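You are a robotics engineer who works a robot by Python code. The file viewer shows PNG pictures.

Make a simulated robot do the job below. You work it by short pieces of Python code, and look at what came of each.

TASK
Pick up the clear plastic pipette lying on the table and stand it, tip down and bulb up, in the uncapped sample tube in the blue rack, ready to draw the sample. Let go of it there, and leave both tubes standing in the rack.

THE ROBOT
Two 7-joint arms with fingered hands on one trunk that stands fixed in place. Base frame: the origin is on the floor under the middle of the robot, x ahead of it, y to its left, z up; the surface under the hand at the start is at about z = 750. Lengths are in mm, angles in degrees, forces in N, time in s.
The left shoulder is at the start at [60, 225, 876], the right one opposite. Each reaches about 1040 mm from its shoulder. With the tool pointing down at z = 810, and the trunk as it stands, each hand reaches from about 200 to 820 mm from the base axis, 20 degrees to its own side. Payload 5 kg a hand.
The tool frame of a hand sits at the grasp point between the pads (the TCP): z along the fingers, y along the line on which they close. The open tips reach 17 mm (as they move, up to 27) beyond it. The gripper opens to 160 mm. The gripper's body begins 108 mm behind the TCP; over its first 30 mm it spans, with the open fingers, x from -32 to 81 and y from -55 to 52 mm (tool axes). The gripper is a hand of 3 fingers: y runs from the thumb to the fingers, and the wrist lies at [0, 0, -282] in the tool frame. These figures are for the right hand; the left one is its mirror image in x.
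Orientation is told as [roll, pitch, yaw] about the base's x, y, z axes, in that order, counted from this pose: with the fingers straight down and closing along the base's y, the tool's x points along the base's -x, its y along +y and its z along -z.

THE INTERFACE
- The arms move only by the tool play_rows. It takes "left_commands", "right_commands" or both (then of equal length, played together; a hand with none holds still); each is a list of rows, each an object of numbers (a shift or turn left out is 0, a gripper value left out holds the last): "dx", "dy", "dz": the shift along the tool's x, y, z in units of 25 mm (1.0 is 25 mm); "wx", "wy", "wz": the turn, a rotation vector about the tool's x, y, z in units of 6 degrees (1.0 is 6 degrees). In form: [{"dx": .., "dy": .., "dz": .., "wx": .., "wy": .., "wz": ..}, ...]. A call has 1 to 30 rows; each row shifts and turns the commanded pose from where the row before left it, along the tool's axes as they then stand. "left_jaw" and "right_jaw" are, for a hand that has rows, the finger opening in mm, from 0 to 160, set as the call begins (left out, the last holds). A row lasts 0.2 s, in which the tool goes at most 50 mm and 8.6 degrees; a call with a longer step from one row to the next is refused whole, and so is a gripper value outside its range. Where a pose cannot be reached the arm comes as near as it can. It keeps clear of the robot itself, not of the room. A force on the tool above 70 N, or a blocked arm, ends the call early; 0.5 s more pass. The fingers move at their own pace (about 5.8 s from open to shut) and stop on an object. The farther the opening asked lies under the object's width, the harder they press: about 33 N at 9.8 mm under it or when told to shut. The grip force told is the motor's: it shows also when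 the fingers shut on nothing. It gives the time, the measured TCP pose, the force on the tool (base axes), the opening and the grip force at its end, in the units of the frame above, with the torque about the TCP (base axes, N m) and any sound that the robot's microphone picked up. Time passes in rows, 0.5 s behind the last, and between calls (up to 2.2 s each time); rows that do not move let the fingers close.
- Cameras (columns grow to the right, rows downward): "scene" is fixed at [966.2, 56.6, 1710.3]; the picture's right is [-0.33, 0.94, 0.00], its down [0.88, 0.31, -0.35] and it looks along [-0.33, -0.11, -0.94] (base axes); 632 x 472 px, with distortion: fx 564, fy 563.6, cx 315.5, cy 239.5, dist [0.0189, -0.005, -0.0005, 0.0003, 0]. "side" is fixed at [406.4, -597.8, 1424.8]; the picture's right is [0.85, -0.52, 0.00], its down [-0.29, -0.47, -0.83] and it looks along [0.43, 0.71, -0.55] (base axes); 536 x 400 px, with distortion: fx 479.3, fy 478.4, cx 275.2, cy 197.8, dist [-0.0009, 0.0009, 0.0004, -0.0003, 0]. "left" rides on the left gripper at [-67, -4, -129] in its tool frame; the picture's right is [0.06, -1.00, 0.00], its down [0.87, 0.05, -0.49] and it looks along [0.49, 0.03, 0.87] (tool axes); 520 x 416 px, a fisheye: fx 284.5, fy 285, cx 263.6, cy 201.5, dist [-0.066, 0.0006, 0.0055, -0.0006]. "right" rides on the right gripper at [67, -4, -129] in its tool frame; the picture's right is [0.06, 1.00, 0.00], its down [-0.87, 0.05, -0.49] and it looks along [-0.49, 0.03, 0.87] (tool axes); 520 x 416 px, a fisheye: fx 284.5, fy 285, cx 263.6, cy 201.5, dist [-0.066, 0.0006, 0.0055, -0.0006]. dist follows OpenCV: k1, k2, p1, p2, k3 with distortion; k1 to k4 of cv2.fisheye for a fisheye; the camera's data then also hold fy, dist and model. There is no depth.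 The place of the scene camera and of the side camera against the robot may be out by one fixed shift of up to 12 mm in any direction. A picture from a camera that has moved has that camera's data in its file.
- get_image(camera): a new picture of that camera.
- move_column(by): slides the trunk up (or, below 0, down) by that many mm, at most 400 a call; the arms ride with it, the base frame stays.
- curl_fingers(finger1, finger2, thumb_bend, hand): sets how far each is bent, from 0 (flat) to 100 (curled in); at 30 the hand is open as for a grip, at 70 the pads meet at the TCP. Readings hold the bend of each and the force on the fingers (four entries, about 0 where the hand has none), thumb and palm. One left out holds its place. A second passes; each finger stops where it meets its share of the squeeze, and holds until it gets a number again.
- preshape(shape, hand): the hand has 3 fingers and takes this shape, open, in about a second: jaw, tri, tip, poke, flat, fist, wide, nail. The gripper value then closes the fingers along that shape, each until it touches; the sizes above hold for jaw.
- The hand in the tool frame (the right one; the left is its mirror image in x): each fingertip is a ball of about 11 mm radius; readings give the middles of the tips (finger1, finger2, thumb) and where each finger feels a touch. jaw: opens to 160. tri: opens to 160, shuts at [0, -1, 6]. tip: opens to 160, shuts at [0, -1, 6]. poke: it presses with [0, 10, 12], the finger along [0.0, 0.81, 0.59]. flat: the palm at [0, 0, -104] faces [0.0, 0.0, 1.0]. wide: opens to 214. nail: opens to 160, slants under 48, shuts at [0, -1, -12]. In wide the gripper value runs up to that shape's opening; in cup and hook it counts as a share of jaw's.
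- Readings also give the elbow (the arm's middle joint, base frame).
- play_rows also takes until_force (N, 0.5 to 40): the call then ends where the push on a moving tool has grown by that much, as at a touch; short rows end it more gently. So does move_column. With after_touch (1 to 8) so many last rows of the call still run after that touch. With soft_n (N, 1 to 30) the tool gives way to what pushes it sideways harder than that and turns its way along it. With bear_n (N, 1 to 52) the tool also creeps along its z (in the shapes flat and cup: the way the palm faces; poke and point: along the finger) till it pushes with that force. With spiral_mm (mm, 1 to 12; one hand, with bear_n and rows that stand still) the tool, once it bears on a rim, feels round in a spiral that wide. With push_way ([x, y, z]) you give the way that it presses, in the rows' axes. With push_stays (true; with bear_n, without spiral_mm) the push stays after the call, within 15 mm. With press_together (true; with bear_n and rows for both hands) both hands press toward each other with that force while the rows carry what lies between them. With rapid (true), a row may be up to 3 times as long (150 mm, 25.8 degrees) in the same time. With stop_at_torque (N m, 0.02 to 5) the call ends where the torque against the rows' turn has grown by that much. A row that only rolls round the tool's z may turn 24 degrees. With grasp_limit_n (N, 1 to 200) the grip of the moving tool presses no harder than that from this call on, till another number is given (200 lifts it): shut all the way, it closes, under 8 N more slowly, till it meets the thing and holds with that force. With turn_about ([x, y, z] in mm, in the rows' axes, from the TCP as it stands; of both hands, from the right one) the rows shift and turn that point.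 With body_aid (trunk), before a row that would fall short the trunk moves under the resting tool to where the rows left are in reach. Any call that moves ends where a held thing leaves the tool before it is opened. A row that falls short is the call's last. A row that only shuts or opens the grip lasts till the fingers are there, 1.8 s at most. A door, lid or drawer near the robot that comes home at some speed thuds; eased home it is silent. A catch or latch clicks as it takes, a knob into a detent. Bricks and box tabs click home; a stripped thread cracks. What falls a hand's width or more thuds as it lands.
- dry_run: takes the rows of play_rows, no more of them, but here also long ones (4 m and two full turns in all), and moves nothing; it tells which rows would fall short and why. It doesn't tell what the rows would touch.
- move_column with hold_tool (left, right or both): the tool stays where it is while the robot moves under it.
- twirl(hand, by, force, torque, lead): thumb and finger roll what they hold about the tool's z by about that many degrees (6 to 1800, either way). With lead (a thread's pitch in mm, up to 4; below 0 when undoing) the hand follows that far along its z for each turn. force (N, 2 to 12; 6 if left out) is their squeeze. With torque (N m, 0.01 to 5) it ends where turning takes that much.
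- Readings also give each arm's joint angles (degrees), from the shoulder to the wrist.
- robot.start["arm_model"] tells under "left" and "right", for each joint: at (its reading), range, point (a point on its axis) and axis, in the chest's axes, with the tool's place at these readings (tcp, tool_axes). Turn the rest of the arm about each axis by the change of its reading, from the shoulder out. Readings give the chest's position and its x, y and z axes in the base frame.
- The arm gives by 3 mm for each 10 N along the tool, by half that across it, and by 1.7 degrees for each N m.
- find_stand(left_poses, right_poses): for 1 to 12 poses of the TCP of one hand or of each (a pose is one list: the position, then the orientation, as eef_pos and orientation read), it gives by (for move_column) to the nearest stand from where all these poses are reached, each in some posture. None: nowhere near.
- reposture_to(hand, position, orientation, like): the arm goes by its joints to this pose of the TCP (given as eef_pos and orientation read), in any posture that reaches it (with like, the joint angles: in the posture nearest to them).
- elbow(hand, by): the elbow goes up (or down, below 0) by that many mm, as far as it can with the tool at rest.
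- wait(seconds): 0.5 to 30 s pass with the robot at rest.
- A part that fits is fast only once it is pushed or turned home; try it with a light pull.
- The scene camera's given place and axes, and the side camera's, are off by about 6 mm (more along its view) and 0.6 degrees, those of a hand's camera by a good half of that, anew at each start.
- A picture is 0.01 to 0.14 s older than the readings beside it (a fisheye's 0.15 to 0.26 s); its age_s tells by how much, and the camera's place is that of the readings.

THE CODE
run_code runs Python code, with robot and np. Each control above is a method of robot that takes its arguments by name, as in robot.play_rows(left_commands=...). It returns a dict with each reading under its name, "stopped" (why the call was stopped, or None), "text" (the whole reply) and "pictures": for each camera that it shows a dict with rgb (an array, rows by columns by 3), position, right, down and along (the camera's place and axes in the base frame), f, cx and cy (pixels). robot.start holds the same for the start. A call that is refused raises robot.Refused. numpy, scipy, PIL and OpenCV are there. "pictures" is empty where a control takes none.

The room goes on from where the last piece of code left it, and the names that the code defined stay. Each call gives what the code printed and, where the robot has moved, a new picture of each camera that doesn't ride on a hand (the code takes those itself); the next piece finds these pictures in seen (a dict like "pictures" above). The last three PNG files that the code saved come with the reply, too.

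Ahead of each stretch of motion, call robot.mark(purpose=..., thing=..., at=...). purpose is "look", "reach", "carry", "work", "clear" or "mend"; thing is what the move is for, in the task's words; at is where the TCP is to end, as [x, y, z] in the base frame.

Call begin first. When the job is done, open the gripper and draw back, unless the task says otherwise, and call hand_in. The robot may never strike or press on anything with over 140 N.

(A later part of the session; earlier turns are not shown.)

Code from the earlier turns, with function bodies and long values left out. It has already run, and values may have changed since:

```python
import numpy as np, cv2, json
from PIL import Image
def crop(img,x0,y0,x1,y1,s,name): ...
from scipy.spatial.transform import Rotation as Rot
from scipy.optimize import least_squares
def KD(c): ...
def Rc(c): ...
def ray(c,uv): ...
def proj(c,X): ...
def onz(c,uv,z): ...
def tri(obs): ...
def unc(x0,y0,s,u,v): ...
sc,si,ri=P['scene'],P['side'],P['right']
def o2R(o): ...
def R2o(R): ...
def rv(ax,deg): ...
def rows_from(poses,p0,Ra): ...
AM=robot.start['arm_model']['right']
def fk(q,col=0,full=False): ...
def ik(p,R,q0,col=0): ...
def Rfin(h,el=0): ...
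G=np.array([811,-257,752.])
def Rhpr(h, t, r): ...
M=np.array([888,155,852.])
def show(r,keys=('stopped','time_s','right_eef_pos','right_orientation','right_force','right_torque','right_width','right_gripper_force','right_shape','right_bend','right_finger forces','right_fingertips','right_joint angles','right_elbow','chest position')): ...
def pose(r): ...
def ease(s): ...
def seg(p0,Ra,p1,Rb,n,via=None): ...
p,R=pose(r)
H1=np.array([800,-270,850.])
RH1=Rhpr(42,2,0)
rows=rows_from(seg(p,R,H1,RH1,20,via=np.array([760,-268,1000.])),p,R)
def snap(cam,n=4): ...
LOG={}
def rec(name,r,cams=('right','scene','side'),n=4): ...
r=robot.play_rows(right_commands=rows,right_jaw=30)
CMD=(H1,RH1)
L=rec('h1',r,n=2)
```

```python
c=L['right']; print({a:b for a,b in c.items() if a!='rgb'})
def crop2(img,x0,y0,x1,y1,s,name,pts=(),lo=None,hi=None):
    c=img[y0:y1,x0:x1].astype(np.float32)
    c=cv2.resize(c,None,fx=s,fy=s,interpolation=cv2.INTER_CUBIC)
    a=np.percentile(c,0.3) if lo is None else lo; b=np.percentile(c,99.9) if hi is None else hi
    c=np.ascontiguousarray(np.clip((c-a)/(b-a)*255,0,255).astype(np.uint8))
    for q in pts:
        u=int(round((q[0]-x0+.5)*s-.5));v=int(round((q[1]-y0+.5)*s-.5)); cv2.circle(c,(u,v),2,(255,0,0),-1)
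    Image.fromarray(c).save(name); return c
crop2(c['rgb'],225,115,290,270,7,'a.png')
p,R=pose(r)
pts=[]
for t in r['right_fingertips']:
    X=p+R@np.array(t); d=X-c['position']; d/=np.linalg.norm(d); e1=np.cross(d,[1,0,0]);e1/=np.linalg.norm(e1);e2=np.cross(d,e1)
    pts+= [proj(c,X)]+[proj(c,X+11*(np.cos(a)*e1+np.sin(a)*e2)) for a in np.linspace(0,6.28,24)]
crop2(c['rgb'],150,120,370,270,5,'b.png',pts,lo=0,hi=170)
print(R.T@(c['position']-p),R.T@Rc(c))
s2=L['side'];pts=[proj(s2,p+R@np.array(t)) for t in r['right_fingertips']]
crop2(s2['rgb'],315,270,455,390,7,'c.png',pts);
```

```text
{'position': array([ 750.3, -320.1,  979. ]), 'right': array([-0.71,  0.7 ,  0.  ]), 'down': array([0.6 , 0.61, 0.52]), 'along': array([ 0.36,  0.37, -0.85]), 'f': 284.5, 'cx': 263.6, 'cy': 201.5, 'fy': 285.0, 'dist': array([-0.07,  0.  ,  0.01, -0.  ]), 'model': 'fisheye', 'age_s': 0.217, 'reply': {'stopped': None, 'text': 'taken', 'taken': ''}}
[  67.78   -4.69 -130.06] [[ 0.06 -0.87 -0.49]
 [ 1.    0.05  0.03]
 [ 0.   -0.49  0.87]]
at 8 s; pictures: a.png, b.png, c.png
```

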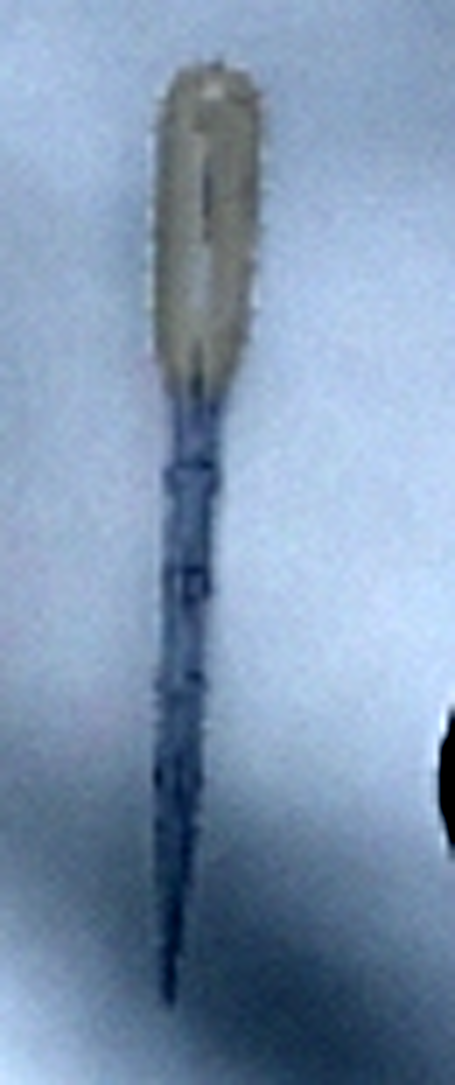

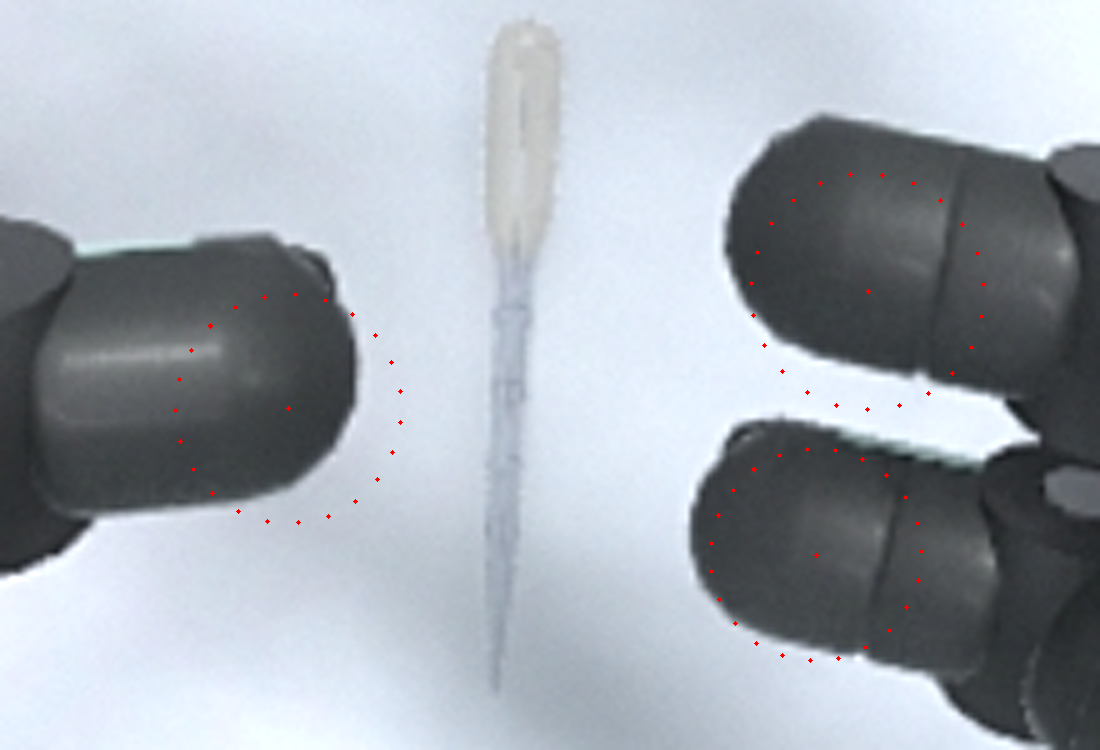

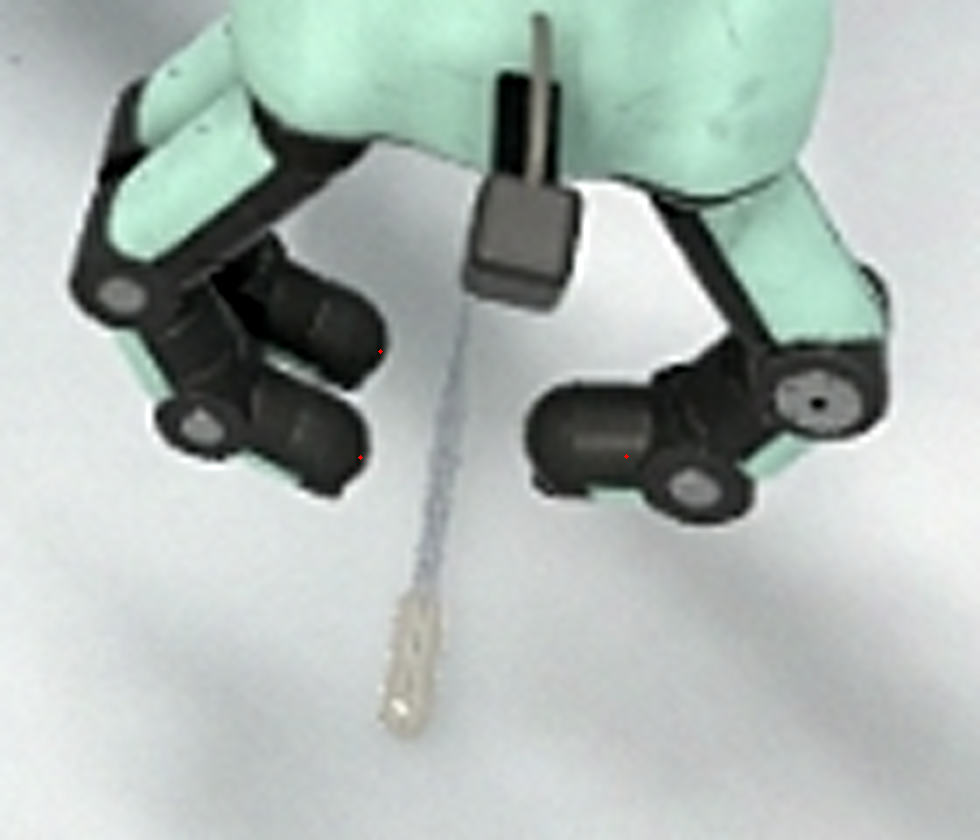

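```python
L=rec('h1',r,n=5); c=L['right']
print(c['position'],c['along'],np.abs(robot.get_image(camera='right')['pictures']['right']['rgb'].astype(float)-c['rgb']).mean())
crop2(c['rgb'],150,120,370,270,5,'a.png',lo=0,hi=170)
crop2(c['rgb'],310,280,400,395,9,'b.png')
crop2(L['scene']['rgb'],85,210,225,310,7,'c.png',[proj(L['scene'],p+R@np.array(t)) for t in r['right_fingertips']]);
```

```text
[ 750.3 -320.1  979. ] [ 0.36  0.37 -0.85] 3.686519970414201
at 8 s; pictures: a.png, b.png, c.png
```

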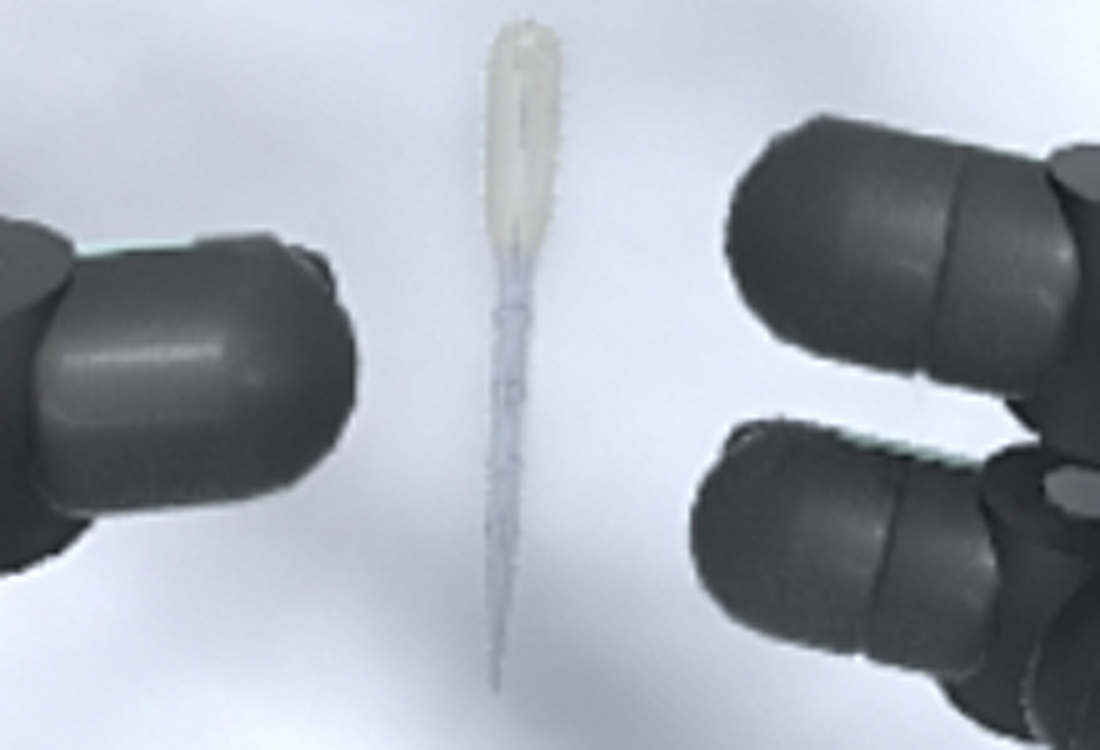

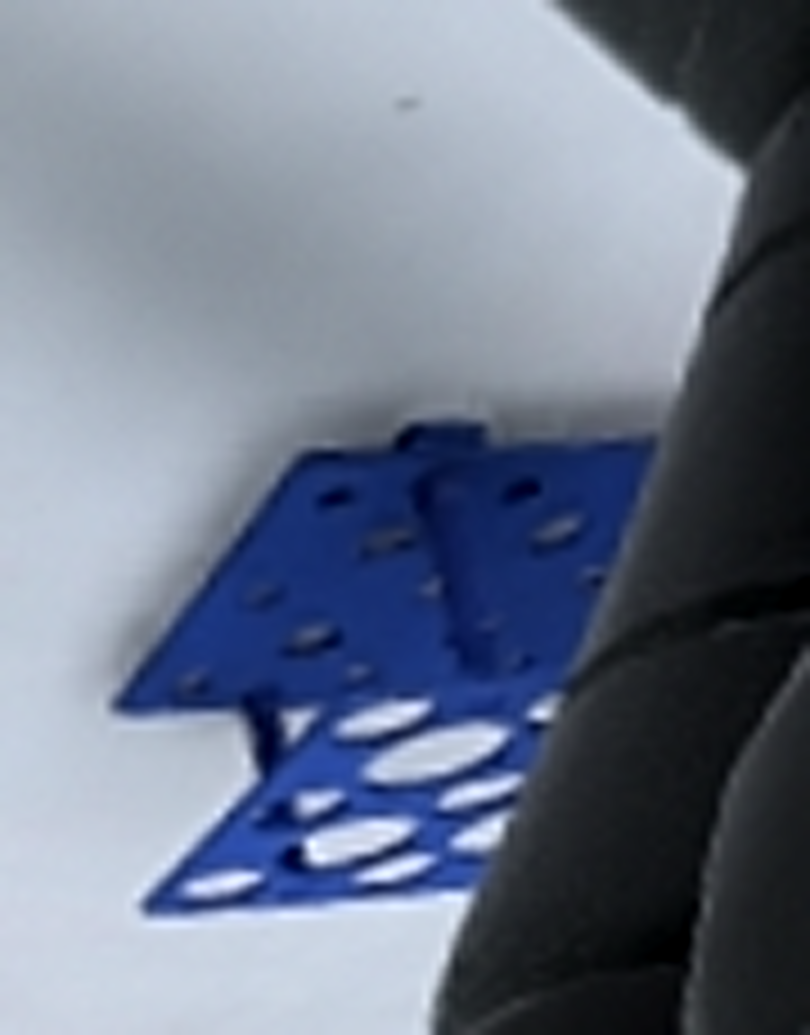

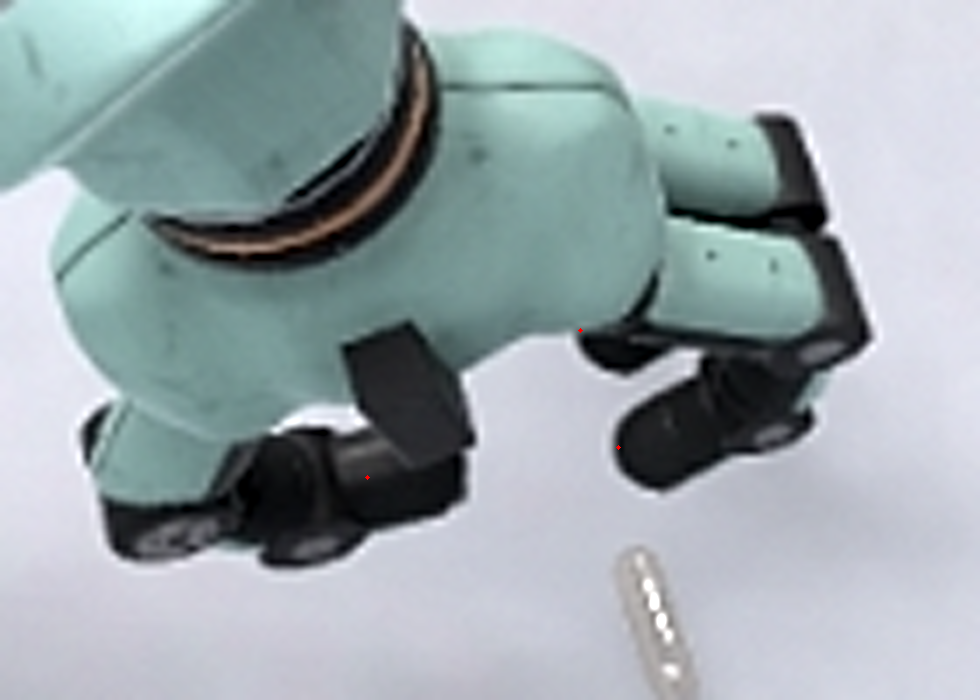

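```python
def speck(img,u,v,w=4):
    g=img.astype(float).mean(2); g=cv2.GaussianBlur(g,(0,0),2.5)-cv2.GaussianBlur(g,(0,0),0.6)
    u=int(round(u));v=int(round(v)); s=g[v-w:v+w+1,u-w:u+w+1]; j,i=np.unravel_index(s.argmax(),s.shape); u=u-w+i;v=v-w+j
    s=np.clip(g[v-1:v+2,u-1:u+2],0,None); return (u+(s.sum(0)@[-1,0,1])/s.sum(),v+(s.sum(1)@[-1,0,1])/s.sum()),s.max()
print(speck(L['scene']['rgb'],289,369),speck(ri['rgb'],333,187),speck(c['rgb'],355,291))
V={'scene':L['scene'],'side':L['side'],'r0':ri,'r1':c}
OBS=[] # view, point, uv, sigma
def ob(v,n,uv,s=.6): OBS.append((v,n,np.array(uv,float),s))
ob('scene','bulb',unc(140,275,8,283,101));ob('side','bulb',unc(340,300,9,296,672),1);ob('r0','bulb',unc(225,205,12,160,158));ob('r1','bulb',unc(225,115,7,213,62))
ob('scene','neck',unc(140,275,8,339,290),1);ob('side','neck',unc(340,300,9,320,487),1);ob('r0','neck',unc(225,205,12,326,330),1);ob('r1','neck',unc(225,115,7,197,398))
ob('scene','tip',unc(140,275,8,485,730));ob('side','tip',unc(340,300,9,376,112));ob('r0','tip',unc(225,205,12,686,674));ob('r1','tip',unc(225,115,7,169,1007))
ob('scene','speck',speck(L['scene']['rgb'],289,369)[0],.4);ob('r0','speck',speck(ri['rgb'],333,187)[0],.4);ob('r1','speck',speck(c['rgb'],355,291)[0],.4)
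ob('scene','tNR',unc(300,360,6,70,328));ob('side','tNR',unc(230,150,8,757,662),1.5)
ob('scene','tFL',unc(300,360,6,945,490));ob('side','tFL',unc(230,150,8,214,321))
ob('side','tFR',unc(230,150,8,857,471));ob('r0','tFR',unc(355,240,12,318,743));ob('r1','tFR',unc(310,280,9,141,913))
ob('side','bFR',unc(230,150,8,846,603));ob('r1','bFR',unc(310,280,9,110,713))
ob('side','bNR',unc(230,150,8,743,801));ob('r1','bNR',unc(310,280,9,301,452));ob('r0','bNR',unc(355,240,12,136,316))
ob('scene','mouth',unc(300,360,6,594,379));ob('side','mouth',unc(230,150,8,405,322),1)
KNOWN={}
for n,t in zip(('f1','f2','th'),r['right_fingertips']): KNOWN[n+'_1']=('r1',np.array(t))
ob('r1','f1_1',unc(150,120,5,848,240),1.2);ob('r1','f2_1',unc(150,120,5,801,530),1.2);ob('r1','th_1',unc(150,120,5,232,372),1.5)
ob('side','f1_1',unc(315,270,7,323,444));ob('side','f2_1',unc(315,270,7,343,338));ob('side','th_1',unc(315,270,7,574,433))
ob('scene','f1_1',unc(85,210,7,622,326),1);ob('scene','f2_1',unc(85,210,7,660,446));ob('scene','th_1',unc(85,210,7,420,472),1)
RM=o2R(robot.start['right_orientation']).T@Rc(ri); TM=np.array([67,-4.3,-129.])
READ={'r0':pose(robot.start),'r1':pose(r)}
def setcam(c,pos,Rm):
    d={k:v for k,v in c.items()}; d['position']=pos; d['right'],d['down'],d['along']=Rm.T; return d
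def rvv(w): return Rot.from_rotvec(np.radians(w)).as_matrix()
def BA(verbose=True,extra=None):
    hv=[v for v in V if v not in('scene','side')]
    names=sorted({n for _,n,_,_ in OBS if n not in KNOWN})
    X0=[tri([(V[v],uv) for v,m,uv,_ in OBS if m==n])[0] for n in names]
    def unpack(x):
        C={};T={}
        for i,v in enumerate(('scene','side')):
            C[v]=setcam(V[v],V[v]['position']+x[6*i:6*i+3],rvv(x[6*i+3:6*i+6])@Rc(V[v]))
        tm=TM+x[12:15];rm=rvv(x[15:18])@RM
        for i,v in enumerate(hv):
            Rt=Rc(V[v])@RM.T;pt=V[v]['position']-Rt@TM
            e=x[18+6*i:24+6*i];Rt=rvv(e[3:])@Rt;pt=pt+e[:3];T[v]=(pt,Rt)
            C[v]=setcam(V[v],pt+Rt@tm,Rt@rm)
        k=18+6*len(hv);X=dict(zip(names,x[k:].reshape(-1,3)))
        for n,(v,t) in KNOWN.items(): X[n]=T[v][0]+T[v][1]@t
        return C,T,X,(tm,rm)
    def f(x):
        C,T,X,_=unpack(x)
        res=[(proj(C[v],X[n])-uv)/s for v,n,uv,s in OBS]
        res+=[x[:12]/np.array([7,7,7,.5,.5,.5]*2),x[12:18]/[3,3,3,.35,.35,.35],x[18:18+6*len(hv)]/np.array([.6,.6,.6,.1,.1,.1]*len(hv))]
        if extra: res+=extra(C,T,X)
        return np.concatenate(res)
    x0=np.r_[np.zeros(18+6*len(hv)),np.ravel(X0)]
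    s=least_squares(f,x0,loss='soft_l1',f_scale=2,x_scale='jac'); C,T,X,Mt=unpack(s.x)
    sd=np.sqrt(np.diag(np.linalg.inv(s.jac.T@s.jac)));k=18+6*len(hv)
    if verbose:
        print('cost',s.cost,'scene',s.x[:6],'side',s.x[6:12],'mount',s.x[12:18],sd[12:18])
        for i,n in enumerate(names): print(n,X[n],sd[k+3*i:k+3*i+3])
        for v in hv: print(v,T[v][0],R2o(T[v][1]))
        print('big',[(v,n,(proj(C[v],X[n])-uv).round(1)) for v,n,uv,s_ in OBS if np.linalg.norm(proj(C[v],X[n])-uv)>1.2])
    return C,T,X,Mt
C,T,X,Mt=BA()
d=X['tip']-X['bulb'];print(np.linalg.norm(d),np.degrees(np.arctan2(d[1],d[0])),np.linalg.norm(X['neck']-X['bulb']))
zb=X['bulb'][2]
for v_,a,b in ((110,160,262),(200,155,259),(300,154,252),(350,157,243),(520,168,213),(750,157,201)):
    A=onz(C['r1'],unc(225,115,7,a,v_),zb);B=onz(C['r1'],unc(225,115,7,b,v_),zb);print(np.linalg.norm((A+B)/2-X['bulb']).round(1),np.linalg.norm(A-B).round(1),(A+B)/2)
```

```text
((np.float64(288.6175374580428), np.float64(368.4285700692564)), np.float64(11.504858041772493)) ((np.float64(332.1266372023167), np.float64(186.76445680302527)), np.float64(6.783674577475551)) ((np.float64(354.89057839524696), np.float64(291.13379174854055)), np.float64(11.755192443990481))
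cost 365.03409673017063 scene [-2.49 -2.89 -4.05 -0.4  -0.07  0.88] side [-1.94 -7.39  7.21 -0.18 -0.03 -0.45] mount [-6.01  2.61  4.49 -0.4  -0.24  0.11] [0.79 0.63 1.31 0.24 0.2  0.23]
bFR [998.96  80.66 757.47] [4.8  6.65 4.97]
bNR [920.9   26.29 755.48] [2.38 3.13 3.15]
bulb [ 799.31 -274.25  758.65] [0.99 0.96 2.24]
mouth [888.71 146.66 856.25] [2.32 3.11 4.13]
neck [ 831.57 -245.62  756.81] [1.19 1.13 2.55]
speck [859.51 -39.22 750.89] [1.35 1.84 2.25]
tFL [879.76 241.28 808.08] [2.67 3.98 4.34]
tFR [998.68  80.75 804.95] [3.13 3.61 3.11]
tNR [918.35  23.42 806.64] [1.98 2.23 4.58]
tip [ 906.82 -178.21  755.32] [1.3  1.27 1.98]
r0 [ 557.83 -243.25 1096.09] [ 0.03 -0.01  0.04]
r1 [ 800.14 -269.36  851.98] [ 0.1  -1.81 41.87]
big [('r0', 'speck', array([13.8, 56.8]))]
144.20056996169532 41.77851834451417 43.16857606658696
5.8 11.5 [ 803.8  -270.66  758.65]
16.7 11.9 [ 811.9  -263.29  758.65]
29.2 11.5 [ 821.16 -254.82  758.65]
35.7 10.2 [ 826.02 -250.55  758.65]
58.8 5.6 [ 843.33 -235.26  758.65]
93.8 5.9 [ 869.52 -212.04  758.65]
at 8 s; pictures: none, as the robot has not moved
```

```python
OBS[:]=[o for o in OBS if not(o[0]=='r0' and o[1]=='speck')]
C,T,X,Mt=BA()
d=X['tip']-X['bulb'];d/=np.linalg.norm(d);hd=np.degrees(np.arctan2(d[1],d[0]))
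Rg=Rhpr(hd,0.7,0)
Gc=X['bulb']+20.5*d
H2=Gc-Rg@np.array([0,-1,-6.]);H2[2]=772
print(hd,Gc,H2)
rows=rows_from(seg(CMD[0],CMD[1],H2,Rg,8,via=H2+[-3,0,45]),*CMD)
dr=robot.dry_run(right_commands=rows)['text'];print(dr)
if 'every row is in reach' in dr:
    robot.mark(purpose='reach',thing='clear plastic pipette',at=[float(H2[0]),float(H2[1]),753])
    r=robot.play_rows(right_commands=rows,right_jaw=23); show(r); CMD=(H2,Rg)
    L=rec('h2',r); c=L['right']; print(c['position'])
    crop(c['rgb'],0,0,520,416,2,'a.png');
    crop2(c['rgb'],190,130,330,350,5,'b.png',lo=0,hi=170)
```

```text
cost 14.442399851210915 scene [-0.51 -1.26  2.36 -0.39 -0.1   0.68] side [-2.42 -6.3   8.53 -0.3  -0.04 -0.48] mount [-5.91  2.88  4.16 -0.25 -0.22  0.12] [0.79 0.61 1.32 0.23 0.2  0.23]
bFR [998.25  79.03 758.39] [4.77 6.57 4.94]
bNR [920.15  24.62 756.27] [2.35 3.03 3.08]
bulb [ 799.51 -274.46  758.25] [0.98 0.95 2.27]
mouth [890.58 149.77 853.43] [2.27 3.04 4.13]
neck [ 831.97 -245.68  756.38] [1.2  1.12 2.56]
speck [860.84 -37.19 750.31] [1.32 1.81 2.15]
tFL [881.94 245.48 804.37] [2.61 3.9  4.34]
tFR [997.61  78.89 805.67] [3.07 3.51 3.03]
tNR [920.16  25.17 804.35] [1.94 2.19 4.59]
tip [ 907.73 -178.01  754.46] [1.29 1.24 1.96]
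r0 [ 557.8  -243.3  1095.83] [-0.01  0.02  0.04]
r1 [ 800.16 -269.32  852.18] [ 0.13 -1.84 41.86]
big []
41.71158617434154 [ 814.81 -260.83  757.72] [ 814.2  -260.03  772.  ]
every row is in reach
right fingertips at the last pose, as now bent (base frame): [[785.0, -250.0, 785.0], [808.0, -230.0, 785.0], [833.0, -280.0, 786.0]]
stopped None
time_s 9.8
right_eef_pos [814.3, -260.8, 771.9]
right_orientation [0.0, -0.7, 41.7]
right_force [0.6, 0.1, -0.5]
right_torque [0.0, 0.02, 0.01]
right_width 21.8
right_gripper_force 0.0
right_shape nail
right_bend [70.0, 70.0, 55.0]
right_finger forces [0.1, 0.0, 0.0, 0.0, 0.1, 0.1]
right_fingertips [[15.0, 21.8, -11.6], [-14.8, 22.0, -12.1], [-0.3, -22.6, -13.1]]
right_joint angles [2.9, 73.9, 5.4, 26.6, -53.9, 95.2, -157.3]
right_elbow [454.8, -265.8, 1079.2]
chest position [0.3, 0.1, 1016.5]
* right joints allow a turn about the tool's z of [340.0, -10.0]
[ 764.8 -309.1  901.7]
at 10 s; pictures: scene, side, a.png, b.png
```

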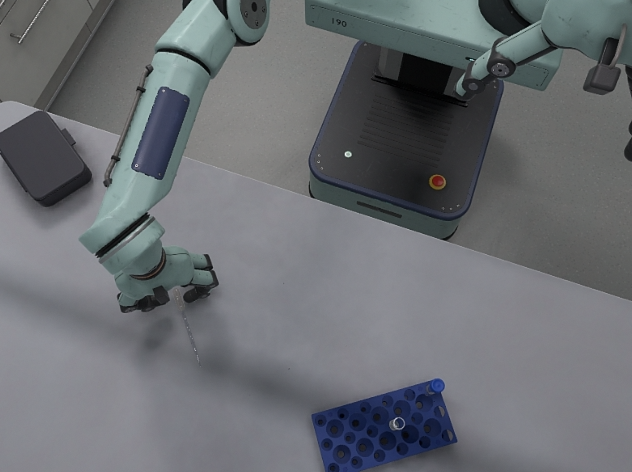

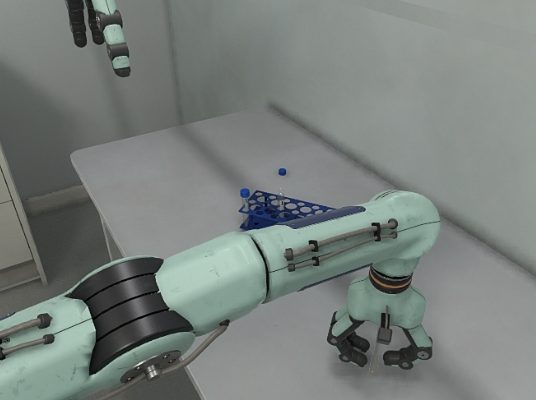

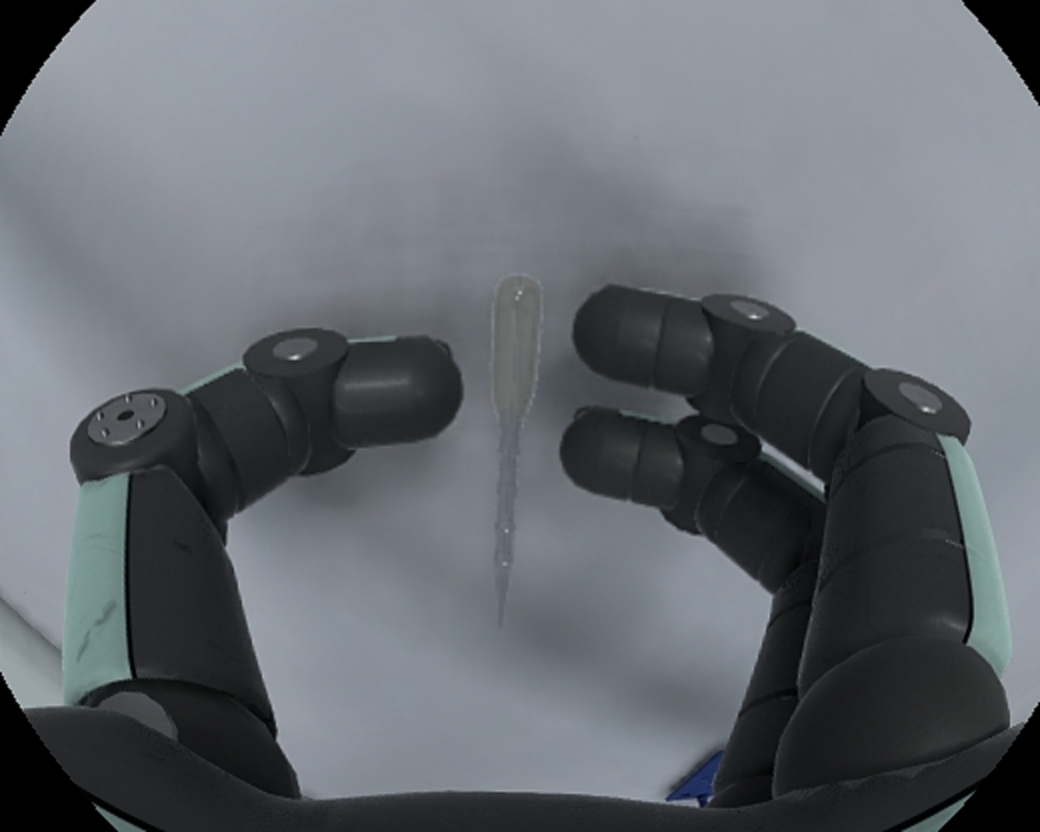

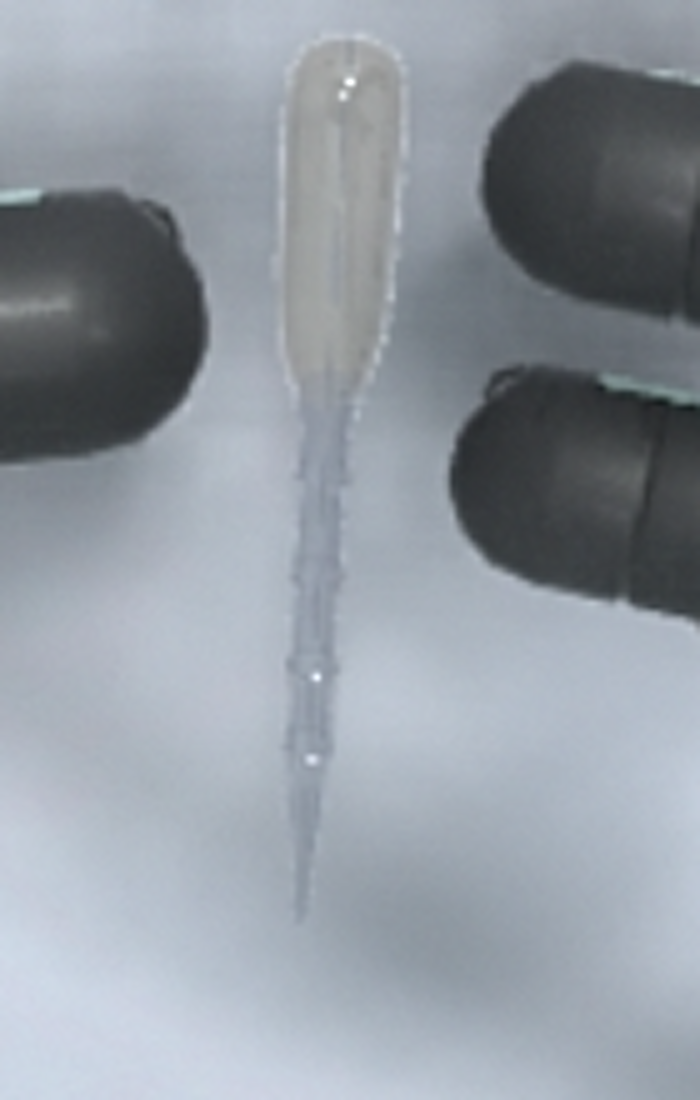

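```python
V['r2']=c
ob('r2','bulb',unc(190,130,5,350,40));ob('r2','neck',unc(190,130,5,328,392));ob('r2','tip',unc(190,130,5,300,921))
ob('r2','bFR',unc(0,0,2,665,800),1)
for n,t in zip(('f1','f2','th'),r['right_fingertips']): KNOWN[n+'_2']=('r2',np.array(t))
ob('r2','f1_2',unc(190,130,5,604,182),1.2);ob('r2','f2_2',unc(190,130,5,560,479),1.2);ob('r2','th_2',unc(190,130,5,84,322),1.5)
ob('r1','ring1',unc(225,115,7,191,478));ob('r2','ring1',unc(190,130,5,323,478))
ob('r1','ring2',unc(225,115,7,187,583));ob('r2','ring2',unc(190,130,5,318,577))
ob('r1','ring3',unc(225,115,7,181,685));ob('r2','ring3',unc(190,130,5,313,667))
ob('r1','ring4',unc(225,115,7,178,778));ob('r2','ring4',unc(190,130,5,308,748))
C,T,X,Mt=BA()
pt,Rt=T['r2']
for n in('bulb','neck','tip'): print(n,Rt.T@(X[n]-pt))
crop2(L['side']['rgb'],230,160,350,240,9,'a.png');
crop2(L['side']['rgb'],315,290,445,385,8,'b.png',[proj(C['side'],X[n]) for n in('f1_2','f2_2','th_2')]);
```

```text
cost 17.890581039557347 scene [-0.6  -1.82  1.38 -0.36 -0.07  0.67] side [-1.74 -5.62  6.7  -0.23 -0.08 -0.46] mount [-6.43  2.73  5.38 -0.34 -0.3   0.07] [0.65 0.49 1.03 0.21 0.17 0.22]
bFR [995.97  76.84 761.28] [3.71 5.21 3.56]
bNR [919.63  24.57 757.43] [2.26 2.95 2.87]
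bulb [ 799.41 -273.48  759.54] [0.73 0.74 2.1 ]
mouth [890.3  149.5  854.21] [2.16 2.93 3.96]
neck [ 831.7  -244.88  756.97] [1.02 0.99 2.19]
ring1 [ 837.88 -239.53  762.39] [2.34 2.14 4.8 ]
ring2 [ 848.84 -229.68  762.38] [2.33 2.14 4.22]
ring3 [ 860.72 -219.21  761.49] [2.41 2.21 3.9 ]
ring4 [ 871.18 -209.94  762.74] [2.48 2.27 3.64]
speck [860.57 -37.03 751.28] [1.19 1.71 1.92]
tFL [881.68 245.05 805.37] [2.48 3.75 4.09]
tFR [996.89  78.77 806.72] [2.99 3.43 2.82]
tNR [919.79  25.17 805.23] [1.84 2.09 4.47]
tip [ 907.25 -177.59  755.99] [1.11 1.12 1.55]
r0 [ 557.8  -243.32 1095.82] [-0.02  0.02  0.04]
r1 [ 800.02 -268.88  852.56] [ 0.16 -1.89 41.86]
r2 [ 813.3  -260.68  773.21] [-0.04 -0.68 41.76]
big [('side', 'th_1', array([1. , 0.7]))]
bulb [19.05 -0.29 13.45]
neck [-24.05  -0.46  16.53]
tip [-125.21   -0.58   18.71]
at 10 s; pictures: a.png, b.png
```

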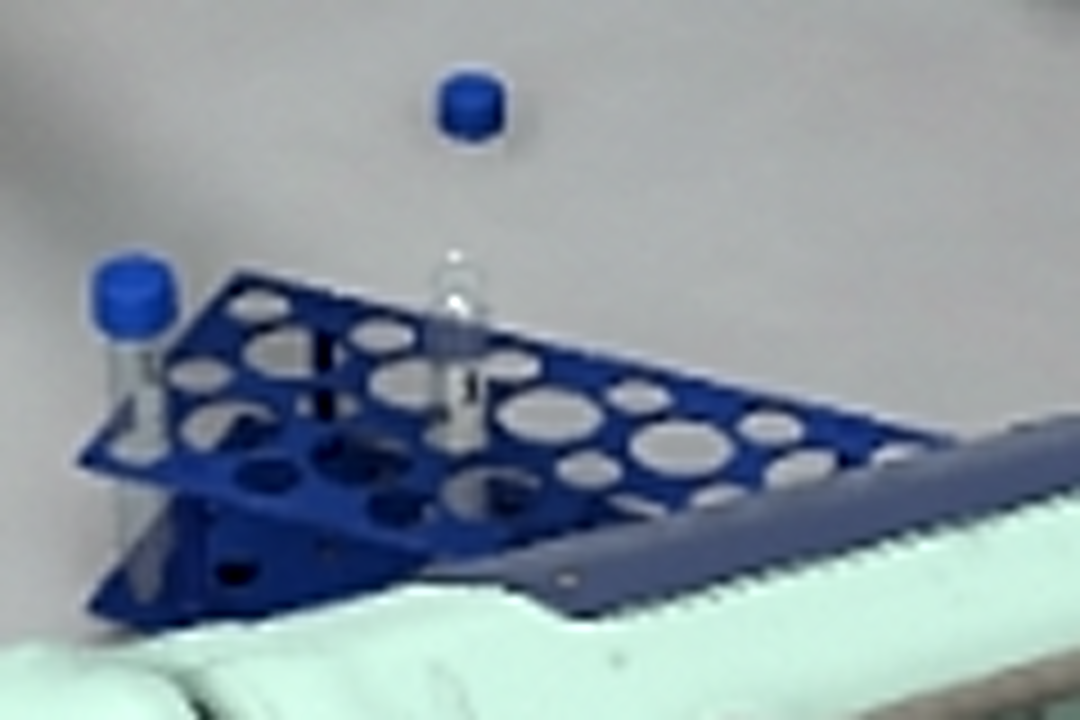

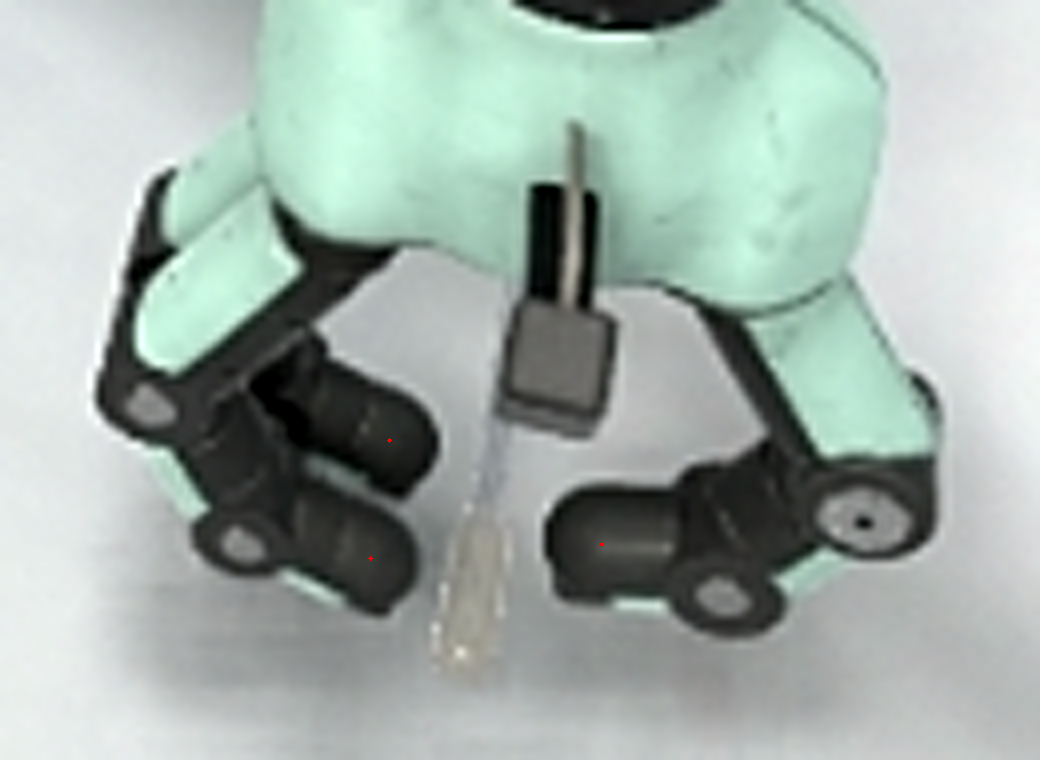

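```python
rows=[dict(dx=-1/25,dz=5/25),dict(dx=-.7/25,dz=5/25),dict(dz=4/25)]
r=robot.play_rows(right_commands=rows,until_force=3); show(r,('stopped','time_s','right_eef_pos','right_force','right_finger forces'))
r=robot.play_rows(right_commands=[{} for _ in range(5)],bear_n=3); show(r)
print(r['text'][:300])
if r['right_eef_pos'][2]<757 and r['right_force'][2]>1.5:
    r=robot.play_rows(right_commands=[{} for _ in range(10)],right_jaw=0,grasp_limit_n=5,bear_n=3); show(r)
L=rec('g',r); c=L['right']; print(c['position'])
crop2(c['rgb'],190,130,330,350,5,'b.png',lo=0,hi=170)
crop2(L['side']['rgb'],315,295,445,390,8,'a.png');
```

```text
stopped None
time_s 10.8
right_eef_pos [815.4, -259.8, 759.3]
right_force [-0.9, -1.2, -0.2]
right_finger forces [0.1, 0.1, 0.0, 0.0, 0.0, 0.0]
* right joints allow a turn about the tool's z of [340.0, -10.0]
stopped None
time_s 12.1
right_eef_pos [814.2, -260.6, 752.9]
right_orientation [0.0, -0.9, 41.7]
right_force [-0.1, 1.6, 0.2]
right_torque [-0.03, 0.02, -0.01]
right_width 21.8
right_gripper_force 0.1
right_shape nail
right_bend [70.0, 70.0, 55.0]
right_finger forces [0.0, 0.0, 0.0, 0.0, 0.1, 0.1]
right_fingertips [[15.0, 21.8, -11.6], [-14.8, 22.0, -12.1], [-0.3, -22.6, -13.1]]
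right_joint angles [3.2, 75.9, 5.4, 25.2, -53.6, 94.2, -157.0]
right_elbow [457.8, -262.6, 1064.2]
chest position [0.5, 0.2, 1016.5]
* right_mean force [-0.1, 0.04, 0.06]
* right joints allow a turn about the tool's z of [340.0, -10.0]
time_s: 12.1
left_eef_pos: [572.6, 172.8, 1209.1]
left_orientation: [0.1, 0.0, -0.1]
left_force: [0.3, 0.7, 0.6]
left_mean force: [0.04, 0.12, 0.15]
left_torque: [-0.02, 0.02, -0.06]
left_width: 160.0
left_gripper_force: 0.1
left_shape: jaw
left_bend: [30.0, 30.0, 30.0]
left_finger forces: [0.0, 0.0
[ 766.6 -308.9  882.3]
at 12 s; pictures: scene, side, b.png, a.png
```

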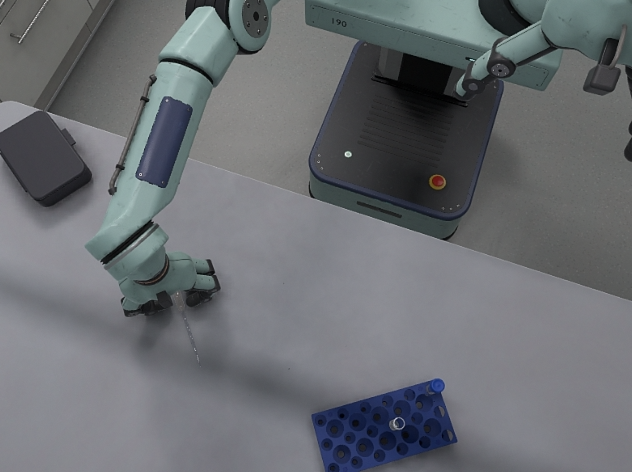

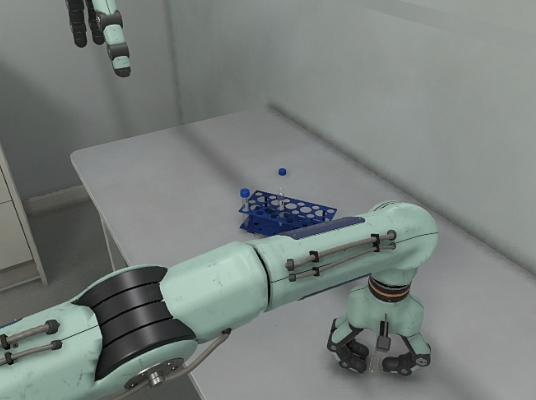

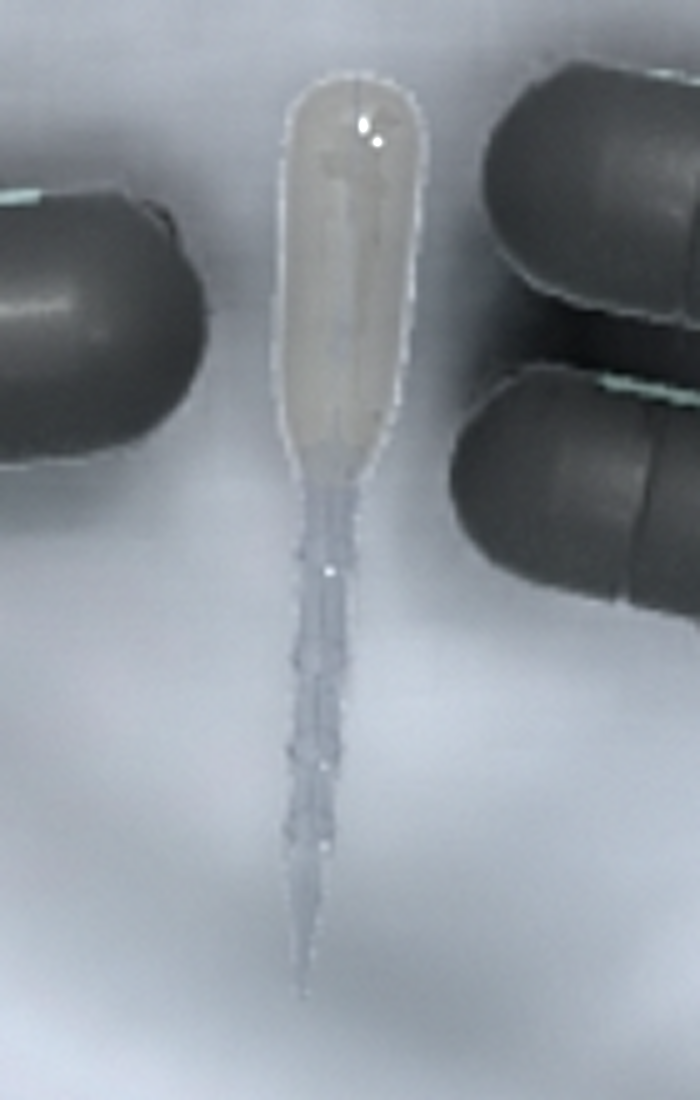

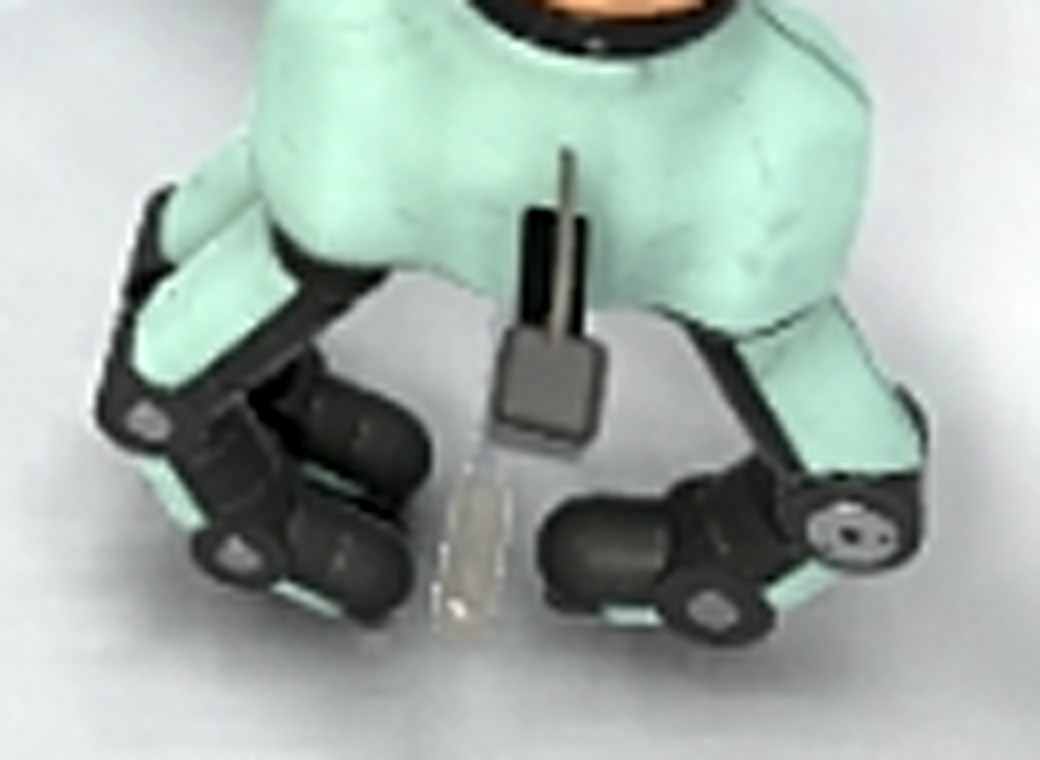

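```python
V['r3']=c
ob('r3','bulb',unc(190,130,5,360,76));ob('r3','neck',unc(190,130,5,332,486));ob('r3','tip',unc(190,130,5,303,995))
for n,uv in zip(('ring1','ring2','ring3','ring4'),((328,556),(321,662),(315,756),(309,836))): ob('r3',n,unc(190,130,5,*uv))
for k in range(2):
    r=robot.play_rows(right_commands=[{} for _ in range(6)],bear_n=3); show(r,('stopped','time_s','right_eef_pos','right_force','right_finger forces'))
    touched=sum(r['right_finger forces'])>1.5
    if touched: break
if touched:
    r=robot.play_rows(right_commands=[{} for _ in range(10)],right_jaw=0,grasp_limit_n=5,bear_n=3); show(r)
L=rec('g2',r); c=L['right']; print(c['position'])
crop2(c['rgb'],190,130,330,350,5,'b.png',lo=0,hi=170)
crop2(L['side']['rgb'],315,295,445,390,8,'a.png');
```

```text
stopped None
time_s 13.9
right_eef_pos [815.2, -259.6, 749.4]
right_force [-1.0, -0.4, 2.0]
right_finger forces [1.7, 0.9, 0.0, 0.0, 0.5, 0.0]
* right_mean force [-0.02, -0.02, 1.52]
* right_touch [[18.5, 18.3, -2.2], [-10.9, 17.0, -1.1], [-0.2, -22.6, -1.9]]
* right joints allow a turn about the tool's z of [340.0, -10.0]
stopped None
time_s 16.8
right_eef_pos [814.8, -258.7, 747.6]
right_orientation [0.0, -0.8, 41.6]
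right_force [0.8, 0.9, 2.4]
right_torque [0.0, -0.01, -0.01]
right_width 7.1
right_gripper_force 4.9
right_shape nail
right_bend [74.0, 74.0, 59.0]
right_finger forces [2.7, 0.9, 0.0, 0.0, 3.0, 0.1]
right_fingertips [[14.8, 12.8, -13.7], [-14.5, 11.1, -13.2], [0.2, -14.9, -13.7]]
right_joint angles [3.4, 75.9, 5.6, 26.1, -53.4, 93.1, -156.3]
right_elbow [460.7, -263.5, 1065.4]
chest position [0.4, 0.3, 1016.5]
* right_mean force [-0.04, 0.26, 2.69]
* right_touch [[14.8, 10.6, -5.7], [-12.9, 2.6, -10.7], [-0.3, -9.5, -7.2]]
* right joints allow a turn about the tool's z of [340.0, -10.0]
[ 766.4 -307.4  876.1]
at 17 s; pictures: scene, side, b.png, a.png
```

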